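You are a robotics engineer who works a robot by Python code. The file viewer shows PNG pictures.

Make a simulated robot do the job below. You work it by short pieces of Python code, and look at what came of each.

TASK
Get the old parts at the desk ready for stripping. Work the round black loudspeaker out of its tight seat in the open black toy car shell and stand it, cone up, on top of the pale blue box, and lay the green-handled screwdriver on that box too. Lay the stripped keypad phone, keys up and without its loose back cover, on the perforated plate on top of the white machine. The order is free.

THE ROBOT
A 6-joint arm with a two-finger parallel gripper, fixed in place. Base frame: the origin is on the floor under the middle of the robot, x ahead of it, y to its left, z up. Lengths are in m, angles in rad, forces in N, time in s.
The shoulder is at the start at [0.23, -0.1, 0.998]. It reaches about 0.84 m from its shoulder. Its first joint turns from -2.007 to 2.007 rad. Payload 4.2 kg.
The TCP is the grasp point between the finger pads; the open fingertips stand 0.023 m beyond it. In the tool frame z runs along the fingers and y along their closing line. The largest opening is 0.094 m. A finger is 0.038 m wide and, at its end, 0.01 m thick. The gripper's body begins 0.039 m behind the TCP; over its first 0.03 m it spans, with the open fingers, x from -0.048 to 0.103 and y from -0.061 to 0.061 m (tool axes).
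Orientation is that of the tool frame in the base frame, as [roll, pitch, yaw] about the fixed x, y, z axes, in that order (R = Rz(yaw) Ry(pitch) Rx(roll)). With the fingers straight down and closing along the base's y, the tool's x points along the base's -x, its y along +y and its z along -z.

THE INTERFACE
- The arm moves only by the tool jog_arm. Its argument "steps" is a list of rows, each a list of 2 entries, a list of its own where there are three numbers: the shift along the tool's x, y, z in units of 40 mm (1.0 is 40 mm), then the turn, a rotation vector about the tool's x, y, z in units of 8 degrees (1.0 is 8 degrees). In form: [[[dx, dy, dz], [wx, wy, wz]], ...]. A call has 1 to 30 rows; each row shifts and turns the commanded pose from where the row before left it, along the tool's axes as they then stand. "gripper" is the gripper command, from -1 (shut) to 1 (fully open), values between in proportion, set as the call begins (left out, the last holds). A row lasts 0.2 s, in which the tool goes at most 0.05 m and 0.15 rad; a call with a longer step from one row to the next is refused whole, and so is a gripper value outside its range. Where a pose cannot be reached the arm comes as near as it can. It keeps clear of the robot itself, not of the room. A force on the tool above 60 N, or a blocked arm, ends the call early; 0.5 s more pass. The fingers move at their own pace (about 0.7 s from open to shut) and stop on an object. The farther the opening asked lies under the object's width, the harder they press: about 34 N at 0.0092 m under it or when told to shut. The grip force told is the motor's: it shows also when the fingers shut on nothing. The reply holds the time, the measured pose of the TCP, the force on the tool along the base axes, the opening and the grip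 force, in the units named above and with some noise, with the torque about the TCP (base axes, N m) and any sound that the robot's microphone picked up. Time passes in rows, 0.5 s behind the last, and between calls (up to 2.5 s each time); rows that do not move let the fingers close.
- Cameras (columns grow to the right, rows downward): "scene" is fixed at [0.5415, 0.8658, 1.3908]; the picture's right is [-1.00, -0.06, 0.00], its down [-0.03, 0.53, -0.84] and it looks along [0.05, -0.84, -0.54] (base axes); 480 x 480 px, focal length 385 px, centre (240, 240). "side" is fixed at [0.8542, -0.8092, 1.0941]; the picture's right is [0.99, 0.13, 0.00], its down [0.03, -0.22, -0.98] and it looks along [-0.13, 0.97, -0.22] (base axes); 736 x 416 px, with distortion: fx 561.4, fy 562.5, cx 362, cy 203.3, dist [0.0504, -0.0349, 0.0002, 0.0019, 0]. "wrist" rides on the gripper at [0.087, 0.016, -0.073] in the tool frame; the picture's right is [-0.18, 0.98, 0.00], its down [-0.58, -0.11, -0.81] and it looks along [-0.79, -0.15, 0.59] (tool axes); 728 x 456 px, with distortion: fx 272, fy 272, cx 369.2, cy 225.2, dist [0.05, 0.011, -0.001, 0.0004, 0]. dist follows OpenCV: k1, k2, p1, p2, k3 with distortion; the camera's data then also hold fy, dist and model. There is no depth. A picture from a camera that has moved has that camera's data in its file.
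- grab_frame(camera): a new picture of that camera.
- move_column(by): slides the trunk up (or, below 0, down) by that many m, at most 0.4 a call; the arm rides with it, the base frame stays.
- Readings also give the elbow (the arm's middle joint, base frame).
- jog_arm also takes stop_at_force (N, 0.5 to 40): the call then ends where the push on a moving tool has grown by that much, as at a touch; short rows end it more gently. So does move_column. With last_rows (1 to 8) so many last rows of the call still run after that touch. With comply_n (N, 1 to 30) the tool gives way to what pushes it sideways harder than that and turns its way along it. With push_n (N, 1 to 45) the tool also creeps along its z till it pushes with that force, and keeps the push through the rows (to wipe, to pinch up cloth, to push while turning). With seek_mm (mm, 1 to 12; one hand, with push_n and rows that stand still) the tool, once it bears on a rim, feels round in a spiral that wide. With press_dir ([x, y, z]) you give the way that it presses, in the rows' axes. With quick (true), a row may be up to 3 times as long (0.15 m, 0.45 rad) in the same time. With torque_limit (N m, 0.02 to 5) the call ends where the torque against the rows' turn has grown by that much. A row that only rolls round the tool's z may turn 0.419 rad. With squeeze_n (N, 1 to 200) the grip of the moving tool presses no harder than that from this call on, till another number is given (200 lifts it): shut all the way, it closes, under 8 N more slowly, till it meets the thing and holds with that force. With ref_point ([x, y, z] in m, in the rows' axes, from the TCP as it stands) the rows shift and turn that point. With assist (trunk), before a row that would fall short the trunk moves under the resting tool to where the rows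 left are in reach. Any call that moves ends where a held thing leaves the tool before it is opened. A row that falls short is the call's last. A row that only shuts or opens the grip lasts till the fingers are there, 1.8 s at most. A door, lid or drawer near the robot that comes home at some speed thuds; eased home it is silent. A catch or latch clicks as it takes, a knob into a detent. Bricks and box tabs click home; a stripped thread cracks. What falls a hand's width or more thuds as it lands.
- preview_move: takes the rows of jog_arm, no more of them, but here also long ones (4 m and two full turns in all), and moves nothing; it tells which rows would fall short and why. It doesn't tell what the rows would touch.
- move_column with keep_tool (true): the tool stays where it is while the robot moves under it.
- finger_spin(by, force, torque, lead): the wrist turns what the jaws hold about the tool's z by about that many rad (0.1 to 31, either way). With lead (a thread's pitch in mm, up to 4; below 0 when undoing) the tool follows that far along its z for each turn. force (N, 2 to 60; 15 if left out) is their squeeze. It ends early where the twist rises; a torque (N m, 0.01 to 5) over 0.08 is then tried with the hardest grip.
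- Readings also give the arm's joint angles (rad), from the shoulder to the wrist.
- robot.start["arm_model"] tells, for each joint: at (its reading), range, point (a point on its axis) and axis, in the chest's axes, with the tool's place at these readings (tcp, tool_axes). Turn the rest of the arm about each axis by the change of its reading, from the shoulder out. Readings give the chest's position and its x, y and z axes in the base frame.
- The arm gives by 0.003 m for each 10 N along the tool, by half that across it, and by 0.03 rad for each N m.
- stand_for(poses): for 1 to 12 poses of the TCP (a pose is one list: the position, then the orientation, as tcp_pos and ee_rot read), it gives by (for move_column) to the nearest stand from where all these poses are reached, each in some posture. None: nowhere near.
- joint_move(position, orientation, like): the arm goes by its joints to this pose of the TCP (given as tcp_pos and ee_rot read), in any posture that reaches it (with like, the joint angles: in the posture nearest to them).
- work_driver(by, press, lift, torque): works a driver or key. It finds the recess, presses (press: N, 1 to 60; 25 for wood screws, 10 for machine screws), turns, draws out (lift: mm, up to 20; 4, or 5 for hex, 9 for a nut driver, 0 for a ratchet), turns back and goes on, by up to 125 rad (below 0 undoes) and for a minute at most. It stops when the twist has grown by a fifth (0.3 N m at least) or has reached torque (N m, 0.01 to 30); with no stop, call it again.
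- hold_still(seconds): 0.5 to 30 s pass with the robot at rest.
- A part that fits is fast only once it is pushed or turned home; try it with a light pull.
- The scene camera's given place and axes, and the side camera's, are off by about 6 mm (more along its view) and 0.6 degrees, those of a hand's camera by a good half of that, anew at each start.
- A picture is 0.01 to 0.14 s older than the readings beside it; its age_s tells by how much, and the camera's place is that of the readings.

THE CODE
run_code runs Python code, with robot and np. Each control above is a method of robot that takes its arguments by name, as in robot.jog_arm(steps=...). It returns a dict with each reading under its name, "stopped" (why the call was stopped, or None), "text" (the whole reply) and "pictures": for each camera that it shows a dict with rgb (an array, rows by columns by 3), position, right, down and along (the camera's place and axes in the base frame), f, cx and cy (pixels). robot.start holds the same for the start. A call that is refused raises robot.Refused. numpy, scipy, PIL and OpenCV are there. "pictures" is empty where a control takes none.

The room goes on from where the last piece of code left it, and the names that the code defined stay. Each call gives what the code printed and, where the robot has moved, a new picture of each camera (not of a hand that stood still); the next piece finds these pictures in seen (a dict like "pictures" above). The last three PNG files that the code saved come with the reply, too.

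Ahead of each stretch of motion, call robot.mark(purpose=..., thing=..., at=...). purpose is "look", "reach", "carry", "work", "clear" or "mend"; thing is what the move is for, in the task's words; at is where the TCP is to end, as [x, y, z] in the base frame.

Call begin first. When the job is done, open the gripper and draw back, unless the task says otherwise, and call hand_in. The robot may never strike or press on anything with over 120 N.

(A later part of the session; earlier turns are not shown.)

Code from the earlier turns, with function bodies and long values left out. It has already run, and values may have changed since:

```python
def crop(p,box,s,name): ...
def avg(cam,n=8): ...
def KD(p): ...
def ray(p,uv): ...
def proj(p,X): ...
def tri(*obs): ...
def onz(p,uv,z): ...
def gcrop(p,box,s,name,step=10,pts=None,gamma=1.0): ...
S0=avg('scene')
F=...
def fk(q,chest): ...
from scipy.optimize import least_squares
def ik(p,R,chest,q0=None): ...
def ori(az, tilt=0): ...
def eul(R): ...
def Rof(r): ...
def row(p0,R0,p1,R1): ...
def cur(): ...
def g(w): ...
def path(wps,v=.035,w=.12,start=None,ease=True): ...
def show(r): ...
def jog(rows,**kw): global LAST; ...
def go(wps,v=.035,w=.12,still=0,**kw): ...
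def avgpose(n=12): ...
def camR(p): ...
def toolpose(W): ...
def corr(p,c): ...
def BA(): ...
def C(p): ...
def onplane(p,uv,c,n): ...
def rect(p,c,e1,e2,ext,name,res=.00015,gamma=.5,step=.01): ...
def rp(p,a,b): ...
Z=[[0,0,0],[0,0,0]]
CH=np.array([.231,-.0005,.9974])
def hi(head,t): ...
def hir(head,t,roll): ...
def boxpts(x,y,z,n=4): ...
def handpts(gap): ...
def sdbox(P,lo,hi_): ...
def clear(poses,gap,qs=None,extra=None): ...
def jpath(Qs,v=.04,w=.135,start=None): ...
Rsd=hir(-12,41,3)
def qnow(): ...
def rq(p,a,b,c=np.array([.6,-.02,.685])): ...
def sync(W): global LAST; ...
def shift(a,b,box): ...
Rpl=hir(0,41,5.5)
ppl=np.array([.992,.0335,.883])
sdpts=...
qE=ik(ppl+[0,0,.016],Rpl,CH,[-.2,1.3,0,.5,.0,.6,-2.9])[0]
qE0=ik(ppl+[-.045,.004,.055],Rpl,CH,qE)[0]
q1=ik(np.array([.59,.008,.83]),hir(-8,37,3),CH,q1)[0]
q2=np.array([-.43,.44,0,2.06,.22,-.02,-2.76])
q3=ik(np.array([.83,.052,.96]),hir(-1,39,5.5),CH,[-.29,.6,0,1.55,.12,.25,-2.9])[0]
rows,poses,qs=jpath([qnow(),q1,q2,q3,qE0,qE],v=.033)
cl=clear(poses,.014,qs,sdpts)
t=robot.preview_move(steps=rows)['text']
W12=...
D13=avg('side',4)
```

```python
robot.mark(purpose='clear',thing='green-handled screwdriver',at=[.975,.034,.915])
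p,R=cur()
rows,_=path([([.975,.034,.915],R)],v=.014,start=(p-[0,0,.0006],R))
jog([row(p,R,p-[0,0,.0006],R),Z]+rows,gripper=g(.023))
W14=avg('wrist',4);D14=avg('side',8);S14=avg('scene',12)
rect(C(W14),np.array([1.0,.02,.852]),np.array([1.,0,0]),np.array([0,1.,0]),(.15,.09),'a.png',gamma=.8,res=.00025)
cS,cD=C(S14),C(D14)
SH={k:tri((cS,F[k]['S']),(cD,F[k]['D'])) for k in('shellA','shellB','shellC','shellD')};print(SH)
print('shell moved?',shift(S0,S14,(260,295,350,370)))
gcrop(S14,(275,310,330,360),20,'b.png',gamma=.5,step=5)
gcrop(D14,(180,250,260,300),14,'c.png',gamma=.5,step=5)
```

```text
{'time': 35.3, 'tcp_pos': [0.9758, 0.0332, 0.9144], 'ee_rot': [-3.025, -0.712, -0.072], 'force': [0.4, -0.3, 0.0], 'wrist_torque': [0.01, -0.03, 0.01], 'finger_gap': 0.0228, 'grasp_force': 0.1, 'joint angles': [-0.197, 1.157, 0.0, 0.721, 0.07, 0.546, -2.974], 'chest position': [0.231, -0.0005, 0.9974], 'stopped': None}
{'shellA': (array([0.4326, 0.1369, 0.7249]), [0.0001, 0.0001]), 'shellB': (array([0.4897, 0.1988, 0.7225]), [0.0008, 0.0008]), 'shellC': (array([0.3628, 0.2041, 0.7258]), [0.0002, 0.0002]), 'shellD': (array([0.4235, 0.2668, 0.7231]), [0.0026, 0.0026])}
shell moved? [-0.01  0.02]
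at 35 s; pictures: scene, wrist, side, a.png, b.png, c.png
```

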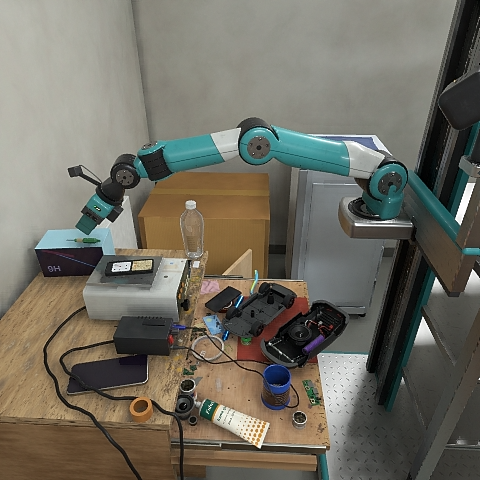

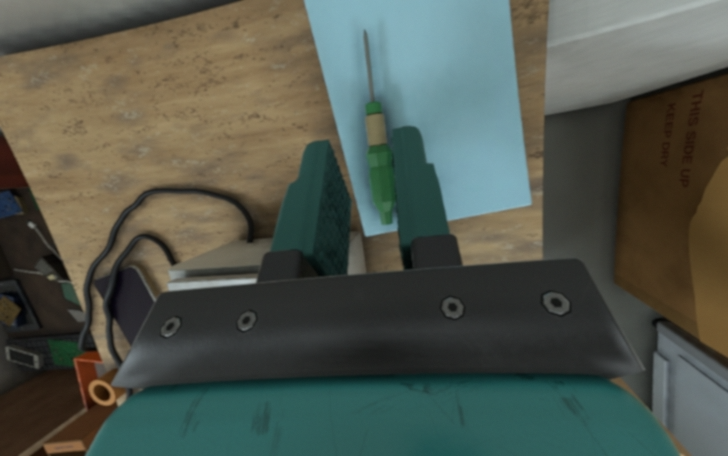

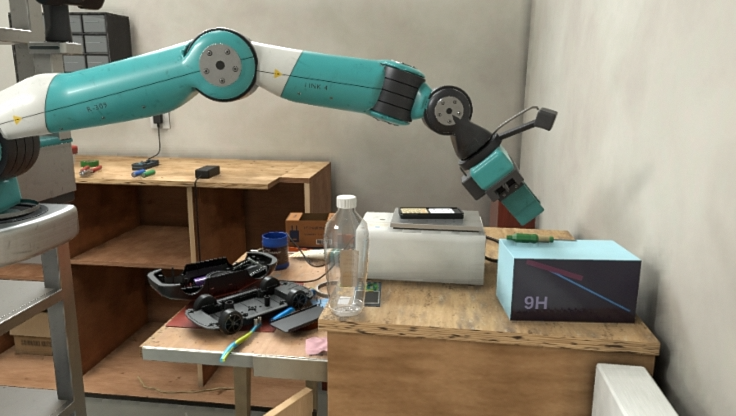

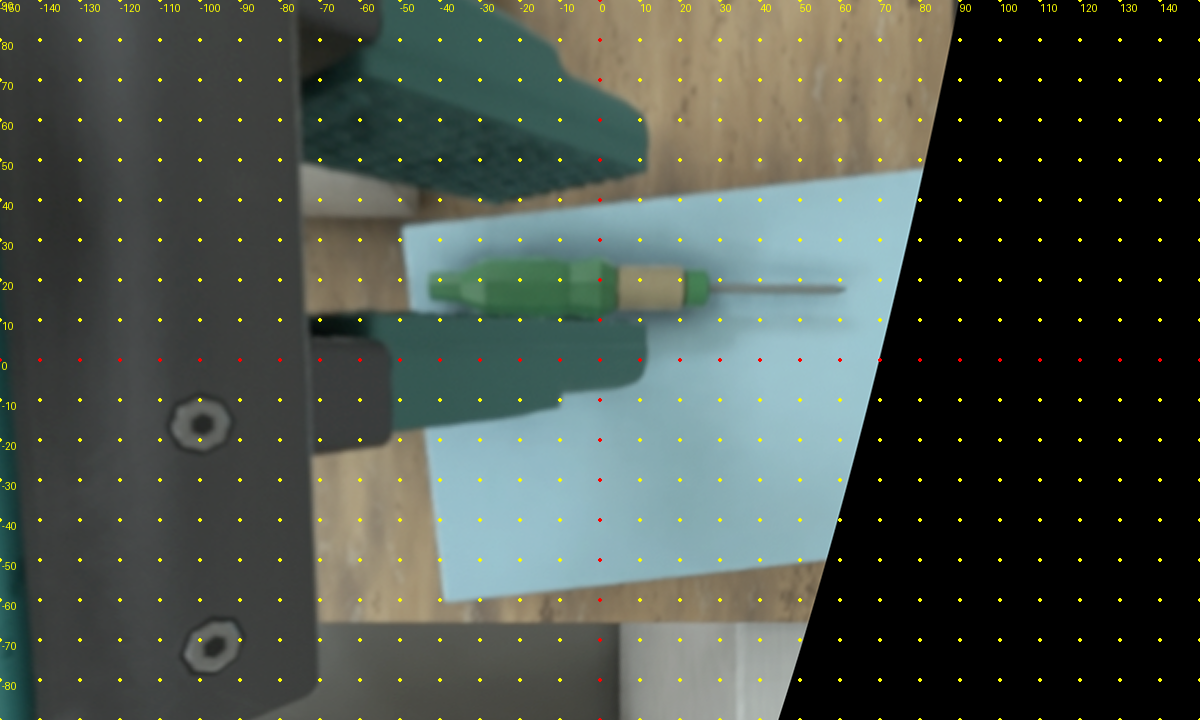

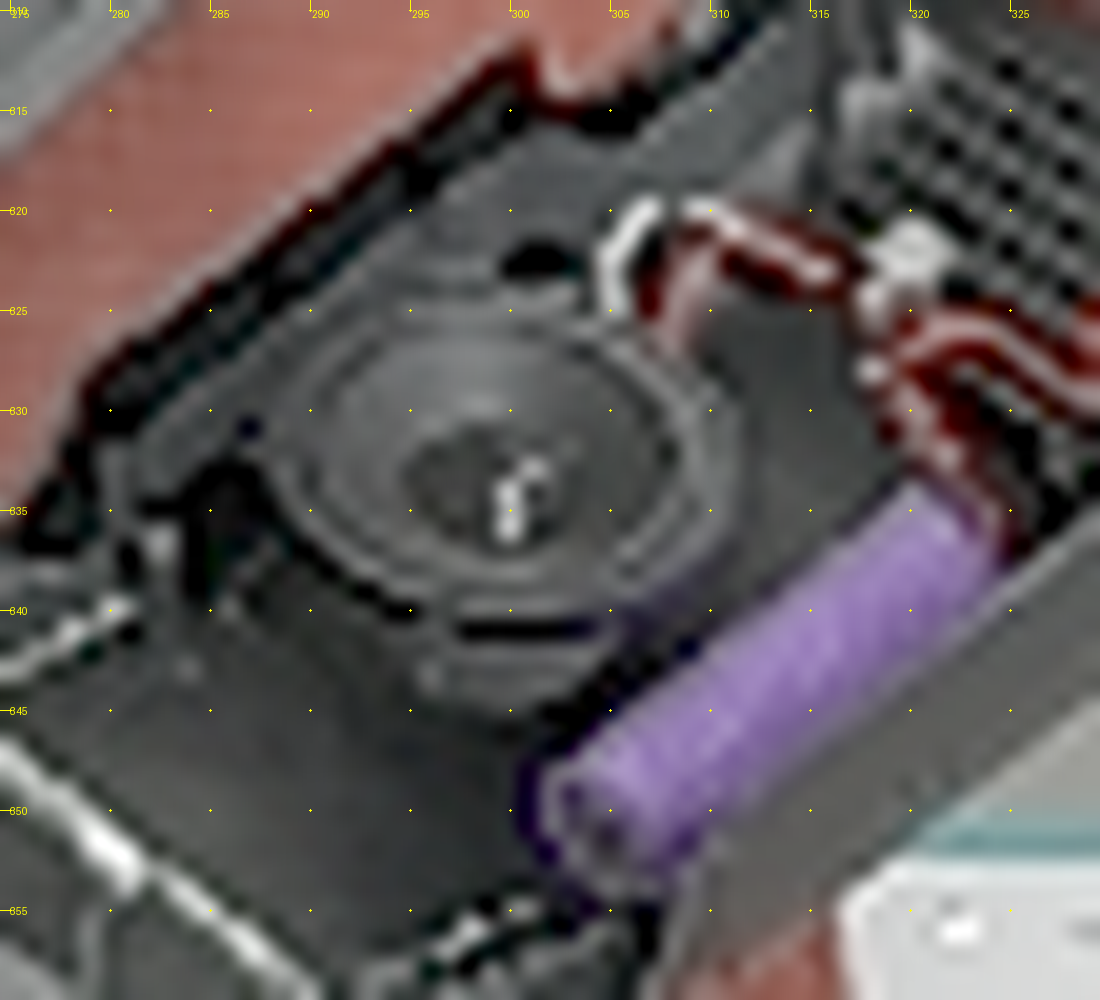

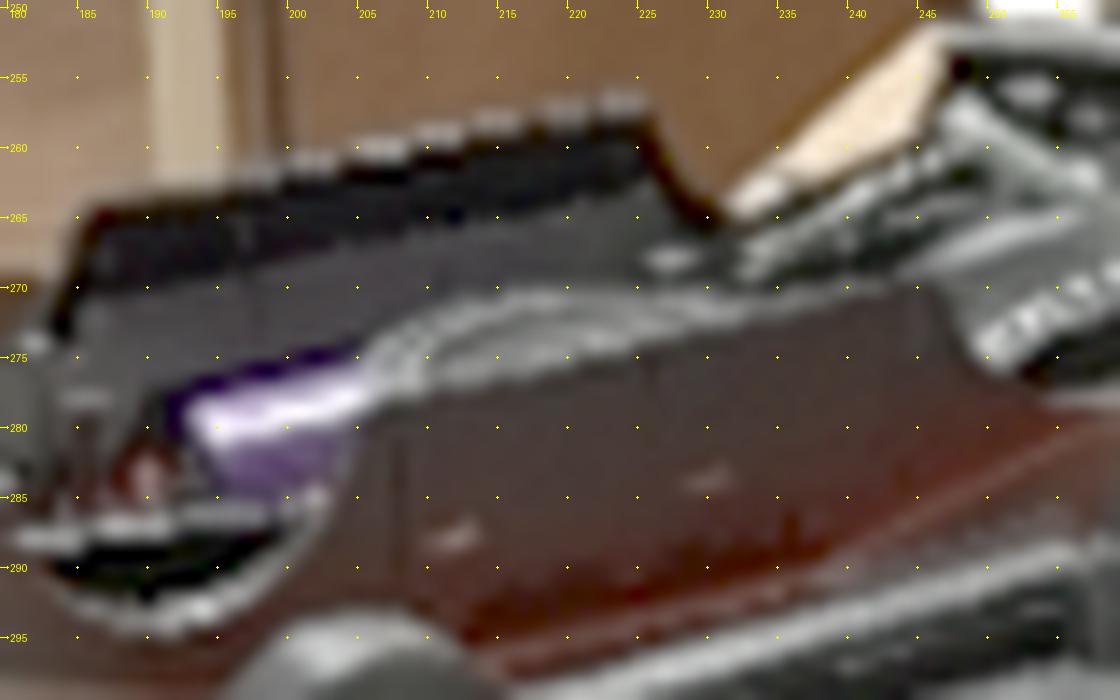

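```python
def fitcircle(obs,x0):
    th=np.linspace(0,2*np.pi,720)
    def f(x):
        P=np.c_[x[0]+x[3]*np.cos(th),x[1]+x[3]*np.sin(th),np.full_like(th,x[2])]
        if len(x)>4: P[:,2]+=x[3]*(x[4]*np.cos(th)+x[5]*np.sin(th))
        return np.concatenate([np.linalg.norm(proj(p,P)[None]-np.array(uv,float)[:,None],axis=2).min(1) for p,uv in obs])
    s=least_squares(f,x0,diff_step=None,x_scale=.01,jac='3-point');return s.x.round(4),s.fun.round(1)
obsS=(cS,[(287.5,332),(311.5,332.5),(299.5,324.3),(299.5,340),(290.5,337),(308.5,337.3),(308,327.3)]);obsD=(cD,[(205.3,276),(209,272.3),(214,270.5),(220,269.9),(228,270.3)])
print(fitcircle([obsS,obsD],[.44,.195,.712,.028]))
Rsp=hir(-43.5,37,3);gsp=np.array([.44,.195,.729])
for dz in(0,.05,.1):
    print(ik(gsp+[0,0,dz],Rsp,CH,[-1.2,.9,0,2,-.9,.8,-.4]))
for h,ro in((-4,3),(-4,4.5),(-10,3),(-8,4)):
    print(h,ro,ik(np.array([.988,-.01,.895]),hir(h,37,ro),CH,[-.2,1.3,0,.5,.0,.6,-2.9]))
qH=ik(gsp+[0,0,.055],Rsp,CH,[-1.2,.9,0,2,-.9,.8,-.4])[0]
qa=ik(np.array([.84,.075,.96]),hir(-6,28,3),CH,[-.29,.6,0,1.55,.12,.35,-2.9])[0]
qb=np.array([-.68,.5,0,1.8,-.25,.55,-1.8])
rows,poses,qs=jpath([qnow(),qa,qb,qH],v=.04)
cl=clear(poses,.075,qs);print(len(rows),cl)
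for (p,R),q in zip(poses,qs): print(p.round(3),q.round(2),R[:,2].round(2))
print(robot.preview_move(steps=rows)['text'])
```

```text
(array([0.4394, 0.1931, 0.7116, 0.028 ]), array([0.4, 0.2, 0.9, 0.4, 0.3, 0.7, 0.4, 0.6, 0.3, 0.4, 0.1, 0.4]))
(array([-1.35 ,  0.986,  0.   ,  2.039,  0.616,  0.372, -1.17 ]), 0.0)
(array([-1.353,  0.847,  0.   ,  2.089,  0.638,  0.446, -1.224]), 0.0)
(array([-1.359,  0.713,  0.   ,  2.114,  0.673,  0.536, -1.294]), 0.0)
-4 3 (array([-0.15 ,  1.275,  0.   ,  0.505,  0.113,  0.714, -3.002]), 0.0018)
-4 4.5 (array([-0.143,  1.274,  0.   ,  0.507,  0.087,  0.711, -2.982]), 0.0)
-10 3 (array([-0.183,  1.334,  0.   ,  0.38 ,  0.245,  0.785, -2.997]), 0.0)
-8 4 (array([-0.166,  1.297,  0.   ,  0.458,  0.174,  0.741, -2.973]), 0.0)
22 {'bottle': (0.074, 5), 'machine': (0.049, 1), 'desk': (0.122, 0), 'box': (0.031, 0), 'cup': (0.032, 18), 'psu': (0.139, 8)}
[0.976 0.033 0.914] [-0.2   1.15  0.    0.73  0.07  0.54 -2.97] [ 0.66  0.07 -0.75]
[0.96  0.038 0.924] [-0.22  1.08  0.    0.82  0.1   0.55 -2.97] [ 0.63  0.05 -0.78]
[0.926 0.047 0.94 ] [-0.26  0.97  0.    0.98  0.15  0.58 -2.94] [ 0.58  0.02 -0.81]
[0.891 0.056 0.952] [-0.29  0.87  0.    1.13  0.18  0.59 -2.91] [ 0.53  0.   -0.85]
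[0.855 0.068 0.959] [-0.33  0.78  0.    1.26  0.2   0.6  -2.86] [ 0.49 -0.   -0.87]
[0.822 0.087 0.959] [-0.38  0.72  0.    1.37  0.19  0.61 -2.79] [ 0.45  0.01 -0.89]
[0.792 0.111 0.96 ] [-0.41  0.67  0.    1.45  0.15  0.6  -2.68] [ 0.42  0.05 -0.91]
[0.764 0.136 0.961] [-0.45  0.62  0.    1.52  0.08  0.6  -2.55] [ 0.38  0.11 -0.92]
[0.736 0.162 0.963] [-0.48  0.59  0.    1.58  0.01  0.59 -2.42] [ 0.34  0.17 -0.93]
[0.706 0.187 0.963] [-0.52  0.56  0.    1.63 -0.07  0.58 -2.28] [ 0.29  0.23 -0.93]
[0.676 0.21  0.962] [-0.55  0.53  0.    1.67 -0.14  0.58 -2.14] [ 0.24  0.28 -0.93]
[0.644 0.231 0.959] [-0.59  0.51  0.    1.72 -0.2   0.57 -2.01] [ 0.18  0.32 -0.93]
[0.61  0.248 0.952] [-0.64  0.5   0.    1.76 -0.24  0.56 -1.88] [ 0.12  0.34 -0.93]
[0.577 0.261 0.939] [-0.69  0.5   0.    1.81 -0.25  0.55 -1.78] [ 0.06  0.33 -0.94]
[0.546 0.268 0.918] [-0.76  0.51  0.    1.86 -0.21  0.54 -1.68] [ 0.03  0.28 -0.96]
[0.519 0.269 0.891] [-0.84  0.54  0.    1.9  -0.13  0.53 -1.59] [ 0.02  0.2  -0.98]
[0.494 0.263 0.862] [-0.93  0.58  0.    1.95 -0.03  0.51 -1.51] [ 0.04  0.09 -0.99]
[0.475 0.253 0.835] [-1.02  0.63  0.    1.98  0.1   0.5  -1.44] [ 0.09 -0.02 -1.  ]
[0.462 0.24  0.814] [-1.1   0.67  0.    2.01  0.22  0.49 -1.38] [ 0.15 -0.13 -0.98]
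[0.452 0.226 0.799] [-1.18  0.72  0.    2.04  0.35  0.48 -1.33] [ 0.23 -0.22 -0.95]
[0.445 0.212 0.79 ] [-1.25  0.76  0.    2.06  0.47  0.47 -1.29] [ 0.32 -0.3  -0.9 ]
[0.441 0.2   0.785] [-1.32  0.81  0.    2.08  0.58  0.46 -1.25] [ 0.42 -0.36 -0.83]
[0.44  0.195 0.784] [-1.35  0.83  0.    2.09  0.64  0.45 -1.23] [ 0.47 -0.38 -0.8 ]
would fall short: row 22 (row 22: the arm would meet the robot's body; short by 0.005 m and 0.07 rad; the last pose is in reach with the trunk moved by 0.05 m; with assist the robot looks for a place from which the rows are in reach)
at 35 s; pictures: scene, wrist, side
```

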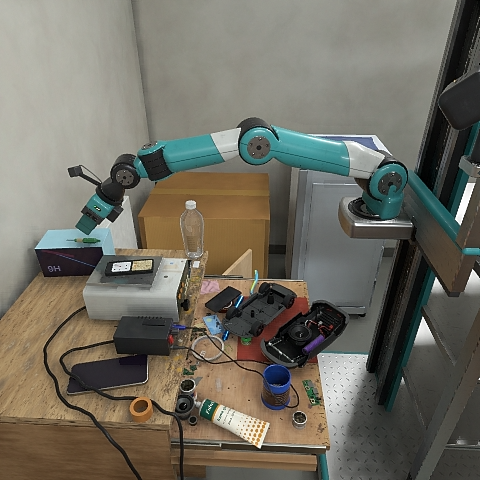

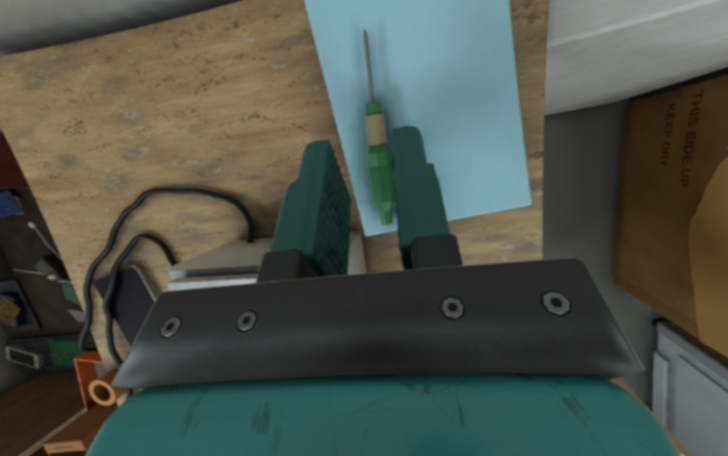

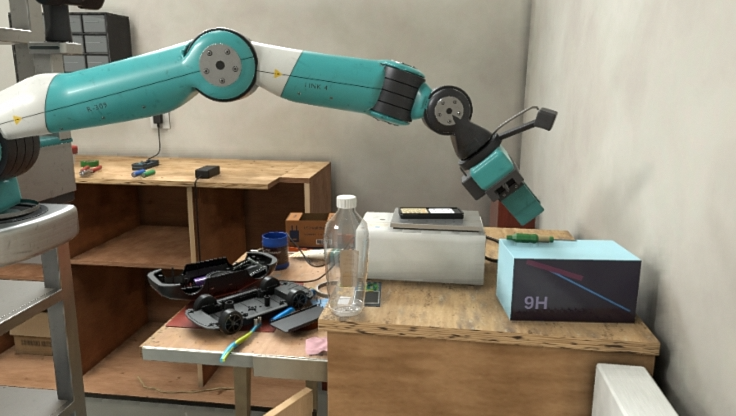

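```python
def prev(tgts):
    base=[poses[i] for i in(0,4,8,12,15,18)]
    ps=base+tgts
    return robot.preview_move(steps=[row(*ps[i],*ps[i+1]) for i in range(len(ps)-1)])['text']
gsp=np.array([.4394,.1931,.729])
for h in(-33,-43.5,-50,-56,-62):
  for ro in (3,):
    R=hir(h,37,ro)
    print(h,ro,prev([(gsp+[0,0,.055],R),(gsp,R)]),'|',robot.stand_for(poses=[(gsp+[0,0,.055]).tolist()+eul(R),gsp.tolist()+eul(R)])['text'])
```

```text
-33 3 would fall short: row 6, 7 (row 6: the arm would meet the robot's body; short by 0.013 m and 0.105 rad; another posture of the arm reaches the last pose; with assist the robot looks for a place from which the rows are in reach) | by: 0.1
-43.5 3 would fall short: row 6, 7 (row 6: the arm would meet the robot's body; short by 0.011 m and 0.07 rad; another posture of the arm reaches the last pose; with assist the robot looks for a place from which the rows are in reach) | by: 0.1
-50 3 would fall short: row 6, 7 (row 6: the arm would meet the robot's body; short by 0.006 m and 0.052 rad; another posture of the arm reaches the last pose; with assist the robot looks for a place from which the rows are in reach) | by: 0.1
-56 3 every row is in reach | by: 0.1
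-62 3 every row is in reach | by: 0.0
at 35 s; pictures: scene, wrist, side
```

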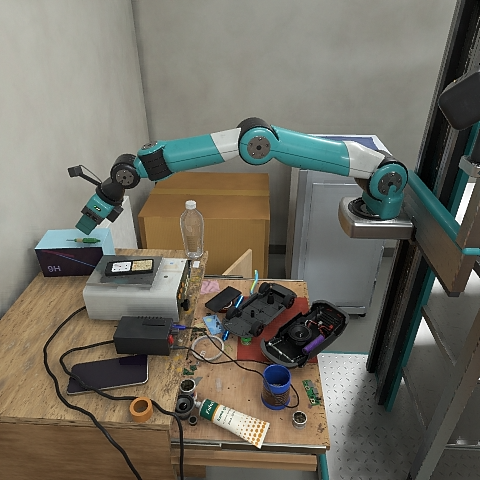

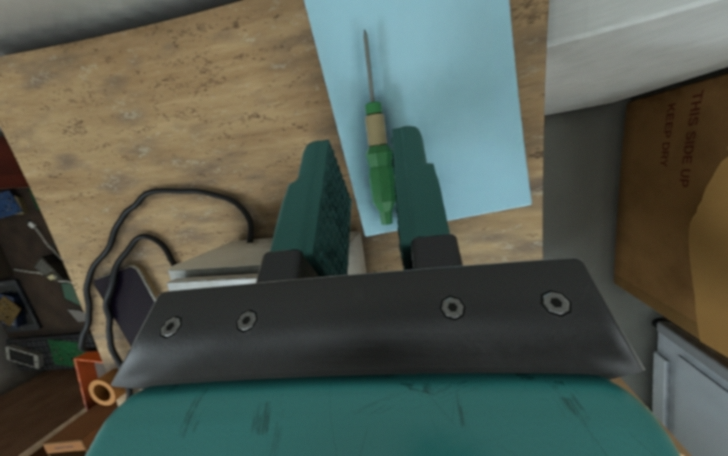

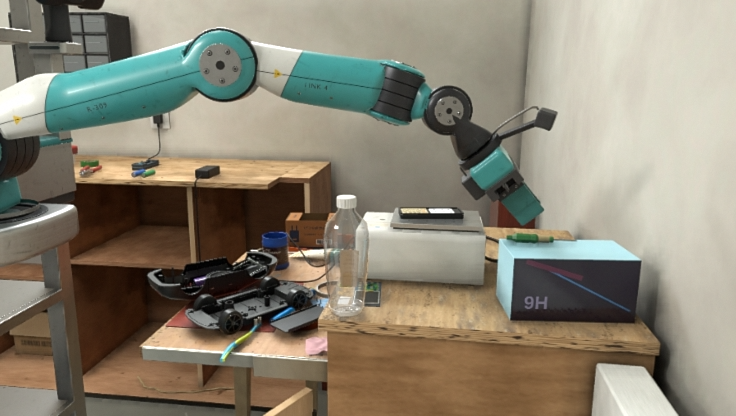

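```python
for dz in(.08,.1):
  CH2=CH+[0,0,dz]
  for h in(-62,-48,-33):
    print(dz,h,ik(gsp,hir(h,37,3),CH2,[-1.3,1,0,1.9,.6,.4,-1.2]))
  print(ik(np.array([.988,-.01,.89]),hir(-8,37,4),CH2,[-.2,1.3,0,.5,.0,.6,-2.9]),ik(np.array([.988,-.01,.89]),hir(-8,37,3),CH2,[-.2,1.3,0,.5,.0,.6,-2.9]))
```

```text
0.08 -62 (array([-1.289,  1.22 ,  0.   ,  1.808,  0.542,  0.513, -0.927]), 0.0)
0.08 -48 (array([-1.335,  1.212,  0.   ,  1.89 ,  0.585,  0.344, -1.067]), 0.0)
0.08 -33 (array([-1.371,  1.207,  0.   ,  1.985,  0.62 ,  0.142, -1.207]), 0.0)
(array([-0.164,  1.43 ,  0.   ,  0.45 ,  0.156,  0.617, -2.948]), 0.0) (array([-0.17 ,  1.442,  0.   ,  0.424,  0.179,  0.634, -2.969]), 0.0)
0.1 -62 (array([-1.289,  1.275,  0.   ,  1.767,  0.538,  0.5  , -0.919]), 0.0)
0.1 -48 (array([-1.334,  1.268,  0.   ,  1.849,  0.582,  0.331, -1.059]), 0.0)
0.1 -33 (array([-1.371,  1.265,  0.   ,  1.943,  0.619,  0.129, -1.198]), 0.0)
(array([-0.164,  1.484,  0.   ,  0.399,  0.156,  0.614, -2.947]), 0.0) (array([-0.17 ,  1.501,  0.   ,  0.364,  0.18 ,  0.636, -2.969]), 0.0)
at 35 s; pictures: none, as the robot has not moved
```

```python
robot.mark(purpose='reach',thing='round black loudspeaker',at=gsp.tolist())
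LAST=robot.move_column(by=.1);show(LAST)
CH=np.array(LAST['chest position'])
Rsp=hir(-48,37,3)
qH=ik(gsp+[0,0,.05],Rsp,CH,[-1.3,1.1,0,1.9,.6,.4,-1.2])[0]
qb=ik(np.array([.70,.14,.955]),hir(-25,20,0),CH,[-.6,.7,0,1.8,.3,.4,-2.2])[0]
qc=ik(np.array([.51,.19,.85]),hir(-42,27,2),CH,[-1.,.9,0,1.9,.5,.4,-1.6])[0]
rows,poses,qs=jpath([qnow(),qb,qc,qH],v=.04)
cl=clear(poses,.075,qs);print(len(rows),cl)
for (p,R),q in zip(poses,qs): print(p.round(3),q.round(2),R[:,2].round(2))
t=robot.preview_move(steps=rows)['text'];print(t)
if min(v[0] for v in cl.values())>.03 and t.startswith('every') and qs[:,5].min()>.1:
    jog(rows,gripper=g(.072))
    W15=avg('wrist',8);D15=avg('side',4);S15=avg('scene',4)
    gcrop(W15,(160,0,600,280),2.8,'a.png',gamma=.5,step=20)
```

```text
{'time': 37.0, 'tcp_pos': [0.9766, 0.0335, 1.014], 'ee_rot': [-3.025, -0.71, -0.072], 'force': [0.5, -0.7, 0.4], 'wrist_torque': [-0.02, 0.01, 0.02], 'finger_gap': 0.0228, 'grasp_force': 0.1, 'joint angles': [-0.197, 1.159, 0.0, 0.716, 0.07, 0.55, -2.974], 'chest position': [0.2295, 0.0001, 1.0989], 'stopped': None}
17 {'bottle': (0.095, 6), 'machine': (0.054, 10), 'desk': (0.126, 12), 'box': (0.131, 0), 'cup': (0.054, 17), 'psu': (0.11, 10)}
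[0.977 0.034 1.014] [-0.2   1.17  0.    0.7   0.07  0.56 -2.98] [ 0.65  0.07 -0.75]
[0.959 0.043 1.016] [-0.22  1.11  0.    0.8   0.1   0.56 -2.94] [ 0.62  0.06 -0.78]
[0.924 0.061 1.016] [-0.27  1.01  0.    0.98  0.14  0.55 -2.86] [ 0.57  0.03 -0.82]
[0.888 0.077 1.013] [-0.32  0.94  0.    1.12  0.18  0.55 -2.78] [ 0.52  0.01 -0.85]
[0.852 0.092 1.007] [-0.37  0.87  0.    1.25  0.22  0.54 -2.7 ] [ 0.47 -0.01 -0.88]
[0.816 0.105 0.999] [-0.43  0.83  0.    1.37  0.25  0.54 -2.61] [ 0.43 -0.04 -0.9 ]
[0.78  0.117 0.988] [-0.48  0.79  0.    1.48  0.28  0.53 -2.52] [ 0.39 -0.07 -0.92]
[0.745 0.128 0.975] [-0.54  0.76  0.    1.57  0.31  0.52 -2.42] [ 0.35 -0.1  -0.93]
[0.709 0.138 0.96 ] [-0.6   0.75  0.    1.66  0.34  0.51 -2.31] [ 0.32 -0.13 -0.94]
[0.675 0.146 0.942] [-0.67  0.76  0.    1.73  0.37  0.49 -2.2 ] [ 0.29 -0.17 -0.94]
[0.642 0.155 0.923] [-0.74  0.77  0.    1.81  0.39  0.46 -2.08] [ 0.28 -0.2  -0.94]
[0.608 0.162 0.903] [-0.81  0.78  0.    1.88  0.41  0.41 -1.94] [ 0.29 -0.23 -0.93]
[0.575 0.17  0.884] [-0.9   0.81  0.    1.94  0.43  0.36 -1.78] [ 0.3  -0.25 -0.92]
[0.541 0.179 0.866] [-0.99  0.84  0.    1.99  0.46  0.32 -1.61] [ 0.33 -0.26 -0.91]
[0.508 0.191 0.849] [-1.1   0.89  0.    2.01  0.49  0.3  -1.43] [ 0.36 -0.28 -0.89]
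[0.478 0.197 0.824] [-1.2   0.97  0.    2.    0.53  0.31 -1.28] [ 0.39 -0.33 -0.86]
[0.452 0.195 0.794] [-1.29  1.08  0.    1.97  0.57  0.34 -1.15] [ 0.42 -0.39 -0.82]
[0.439 0.193 0.779] [-1.33  1.13  0.    1.94  0.59  0.36 -1.09] [ 0.43 -0.42 -0.8 ]
every row is in reach
{'time': 40.8, 'tcp_pos': [0.4391, 0.1949, 0.7787], 'ee_rot': [-3.07, -0.644, -0.886], 'force': [-0.4, 1.2, 0.0], 'wrist_torque': [0.0, -0.01, 0.03], 'finger_gap': 0.0719, 'grasp_force': 0.0, 'joint angles': [-1.335, 1.133, 0.0, 1.939, 0.592, 0.368, -1.08], 'chest position': [0.2296, 0.0001, 1.099], 'stopped': None}
at 41 s; pictures: scene, wrist, side, a.png
```

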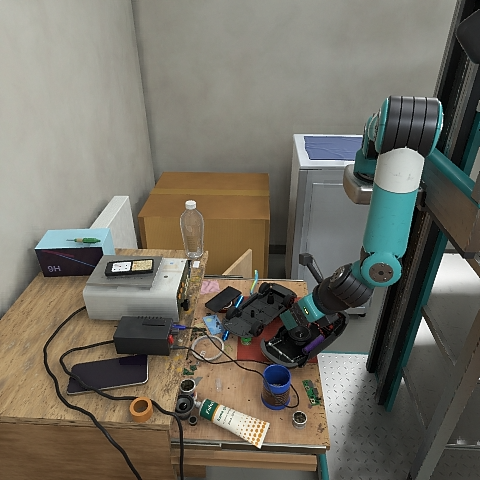

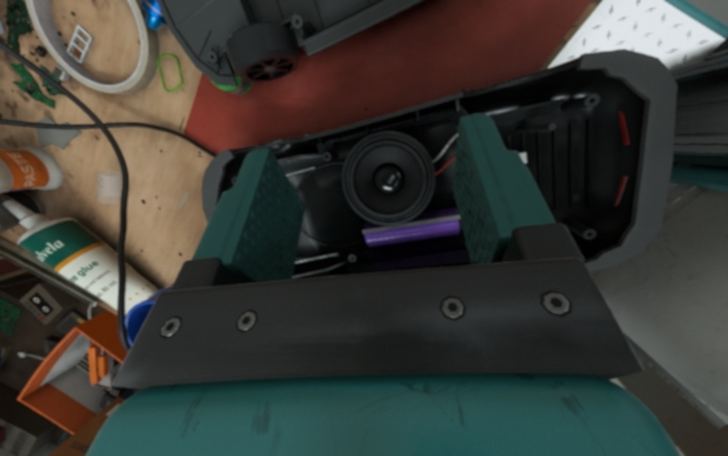

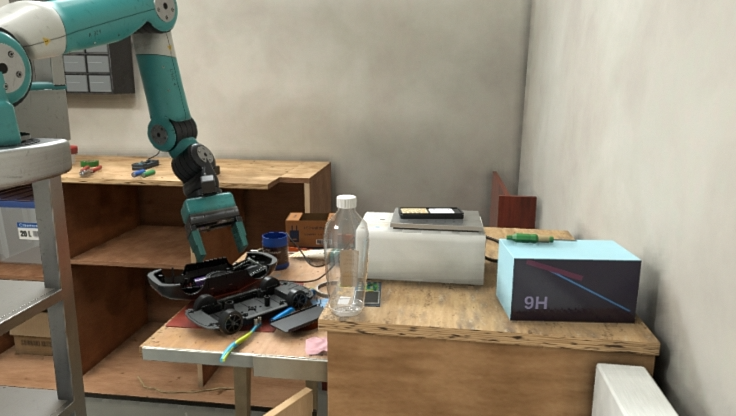

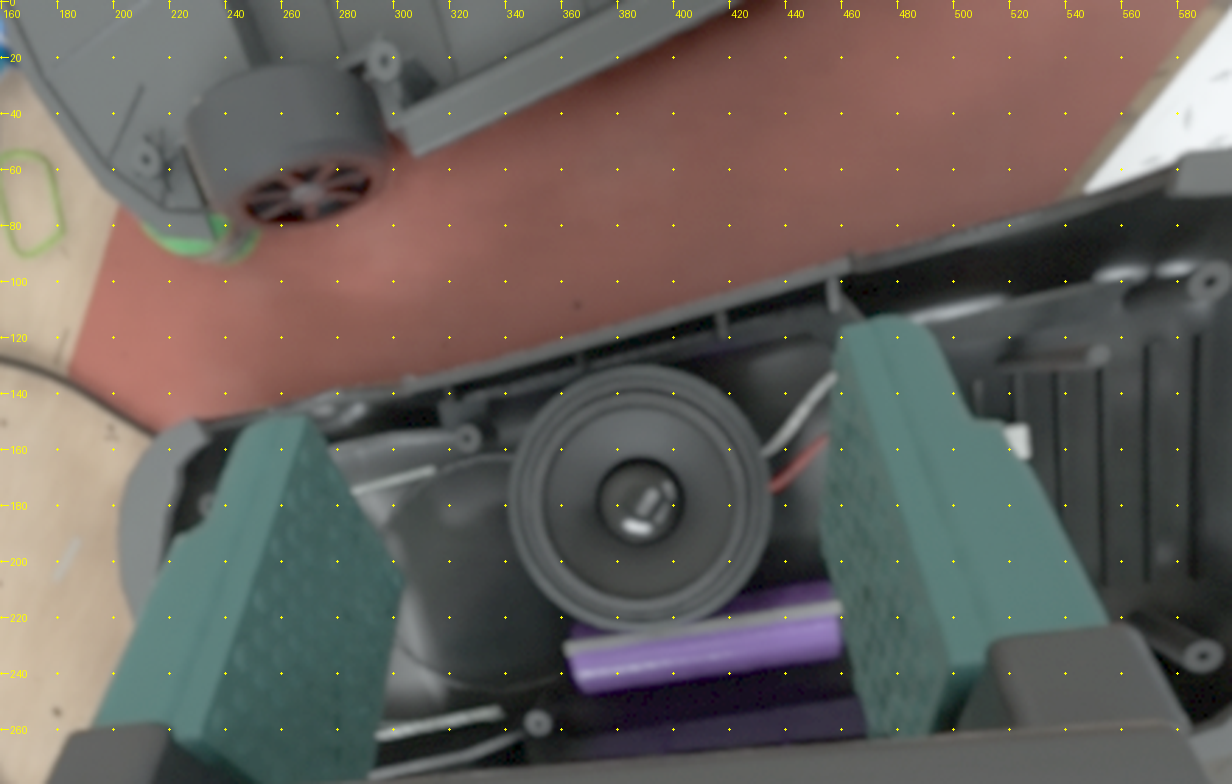

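```python
cW=C(W15)
obsW=(cW,[(341,178),(435.5,178),(388,129.5),(388,225.3),(354.5,144),(421.5,144),(355,211.5),(421.5,211.5)])
x,res=fitcircle([obsS,obsD,obsW],[.44,.195,.712,.028]);print(x,res)
print(fitcircle([obsS,obsD,obsW],[.44,.195,.712,.028,0,0]))
sc=x[:3].copy()
u1=np.array([np.cos(np.radians(-138)),np.sin(np.radians(-138)),0]);u2=np.array([np.cos(np.radians(-48)),np.sin(np.radians(-48)),0])
rect(cW,sc,u1,u2,(.085,.06),'a.png',gamma=.45)
gcrop(W15,(300,100,480,270),6,'b.png',gamma=.45,step=10)
def loc(X): return ((X[0]-sc)@np.array([u1,u2,[0,0,1]]).T*1000).round(1),X[1]
print('post',loc(tri((cW,(327,156)),(cS,(282.5,336.5)))))
print('wallA',loc(tri((cW,(462,92.5)),(cS,F['shellA']['S']),(cD,F['shellA']['D']))))
for k in SH: print(k,loc(SH[k]))
print('batt end',loc(tri((cW,(364,234)),(cS,(304.5,351)))))
print('white wire',loc(tri((cW,(457,134)),(cS,(307,320)))),'red',loc(tri((cW,(454,157)),(cS,(309.5,322.5)))))
print('post2',loc(tri((cW,(351.5,257.5)),(cD,(227.3,268)))))
```

```text
[0.4411 0.194  0.7121 0.0286] [0.6 0.7 0.9 0.8 0.4 0.5 0.1 1.4 0.3 0.2 0.3 0.9 0.2 0.2 0.4 0.1 0.3 0.4
 0.1 0.2]
(array([ 0.4412,  0.1939,  0.7118,  0.0286, -0.0024,  0.0224]), array([0.6, 0.7, 0.7, 0.6, 0.4, 0.5, 0.1, 1.4, 0.4, 0.2, 0.4, 1. , 0.2,
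       0.1, 0.2, 0. , 0.2, 0.5, 0.1, 0.1]))
post (array([-36.5,  18.8,  -6.8]), [0.0006, 0.0006])
wallA (array([44.1, 37.6, 12.9]), [0.0015, 0.001, 0.0006])
shellA (array([44.5, 36.7, 12.8]), [0.0001, 0.0001])
shellB (array([-39.3,  29. ,  10.4]), [0.0008, 0.0008])
shellC (array([ 51.4, -59.9,  13.7]), [0.0002, 0.0002])
shellD (array([-35.6, -65.9,  11. ]), [0.0026, 0.0026])
batt end (array([-22.6, -39.4, -16.3]), [0.0016, 0.0016])
white wire (array([43.7, 17.9, -1.5]), [0.0029, 0.0029]) red (array([40.9,  6.3,  0.2]), [0.0023, 0.0023])
post2 (array([-32.4, -52.7,  -8.4]), [0.0014, 0.0014])
at 41 s; pictures: a.png, b.png
```

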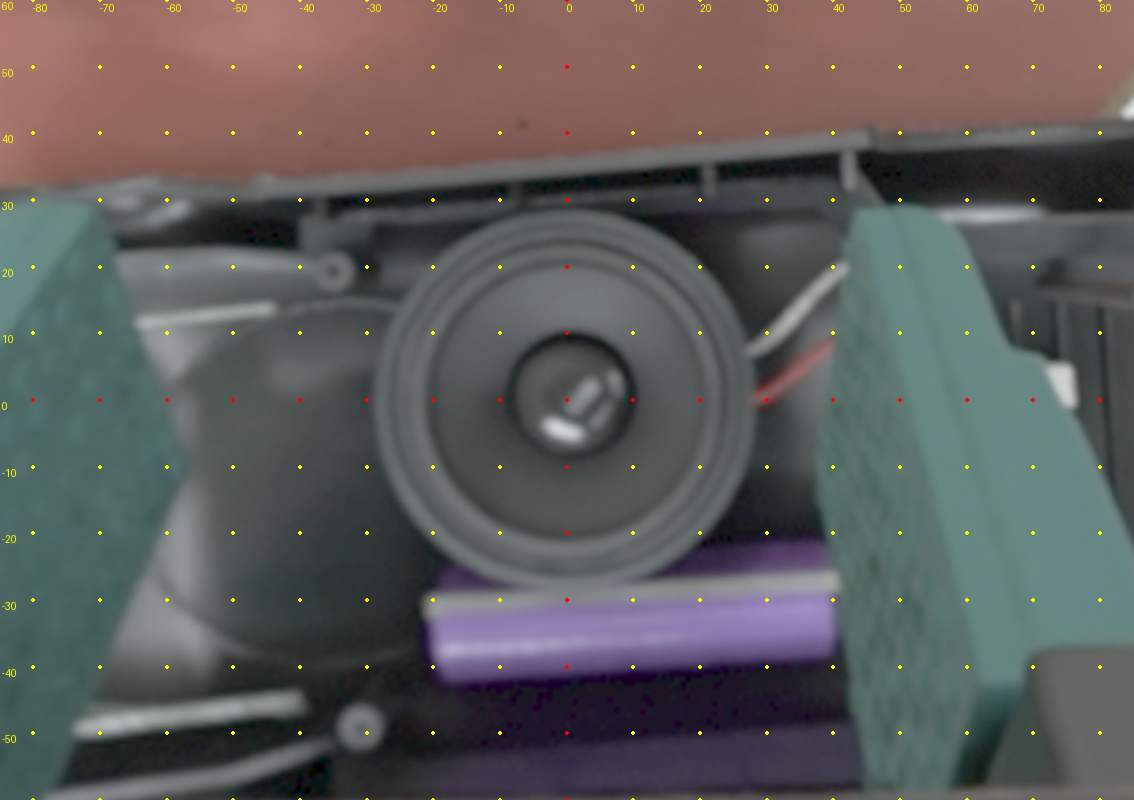

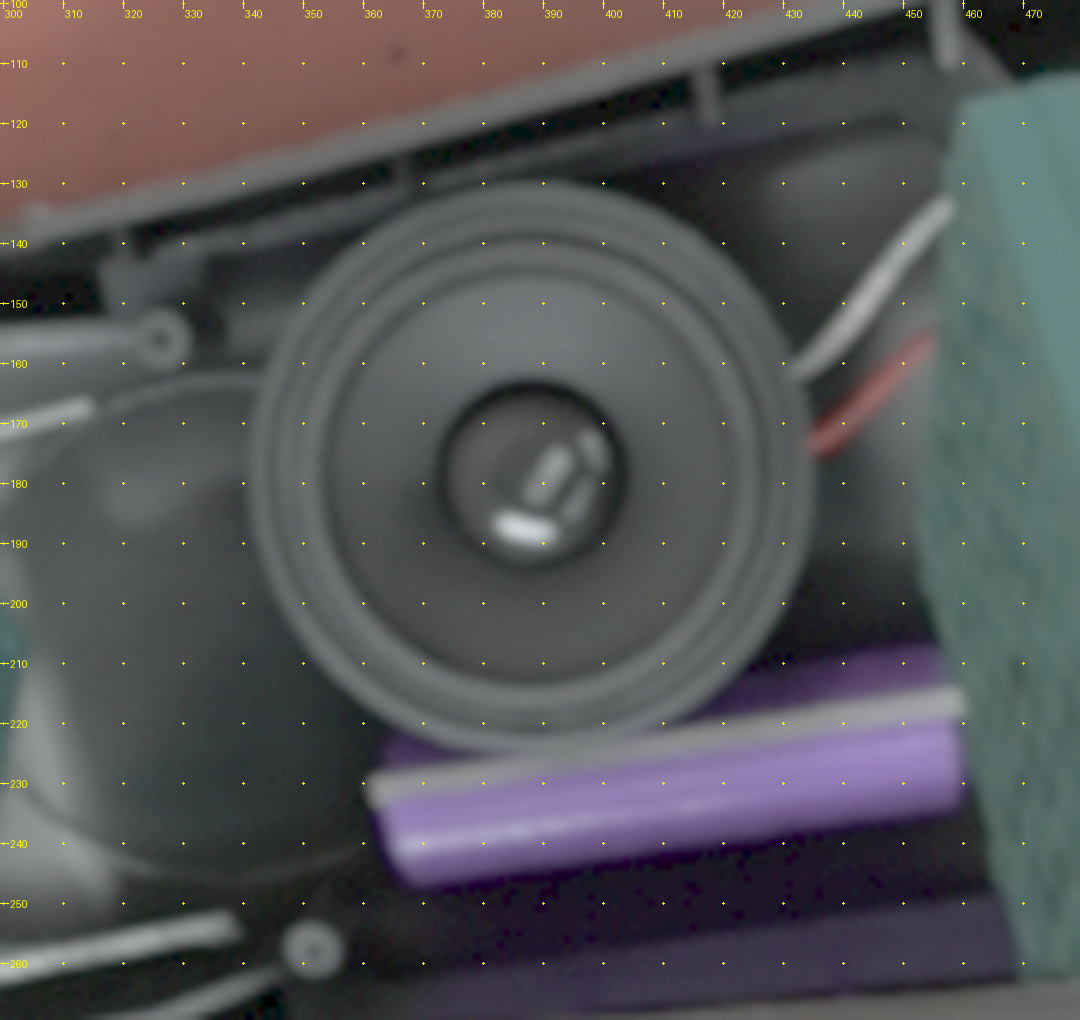

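```python
sync(W15)
HD=-43.5
u2=np.array([np.cos(np.radians(HD)),np.sin(np.radians(HD)),0]);u1=np.cross(u2,[0,0,1.])
Rsp=hir(HD,37,3)
gsp=sc-.0045*u2+.0009*u1+[0,0,.0165]
print(gsp)
robot.mark(purpose='reach',thing='round black loudspeaker',at=gsp.round(4).tolist())
r=go([(gsp+[0,0,.025],Rsp),(gsp,Rsp)],v=.005,gripper=g(.067),stop_at_force=3.5)
W16=avg('wrist',6);D16=avg('side',6);S16=avg('scene',6)
print(toolpose(W16)[0]-gsp, 'shell',shift(D14,D16,(145,265,180,300)))
gcrop(W16,(220,40,540,280),3.8,'a.png',gamma=.45,step=20)
gcrop(D16,(140,215,290,315),8,'b.png',gamma=.6)
gcrop(S16,(255,282,355,377),11,'c.png',gamma=.55)
```

```text
[0.4372163  0.19644476 0.7286    ]
{'time': 43.5, 'tcp_pos': [0.4379, 0.196, 0.7289], 'ee_rot': [-3.075, -0.647, -0.805], 'force': [0.0, -0.6, 0.4], 'wrist_torque': [-0.01, 0.0, 0.01], 'finger_gap': 0.067, 'grasp_force': 0.1, 'joint angles': [-1.351, 1.272, 0.0, 1.862, 0.597, 0.284, -1.1], 'chest position': [0.2295, 0.0001, 1.0989], 'stopped': None}
[0.00132927 0.00047419 0.00014689] shell [-0.1   0.15]
at 44 s; pictures: scene, wrist, side, a.png, b.png, c.png
```

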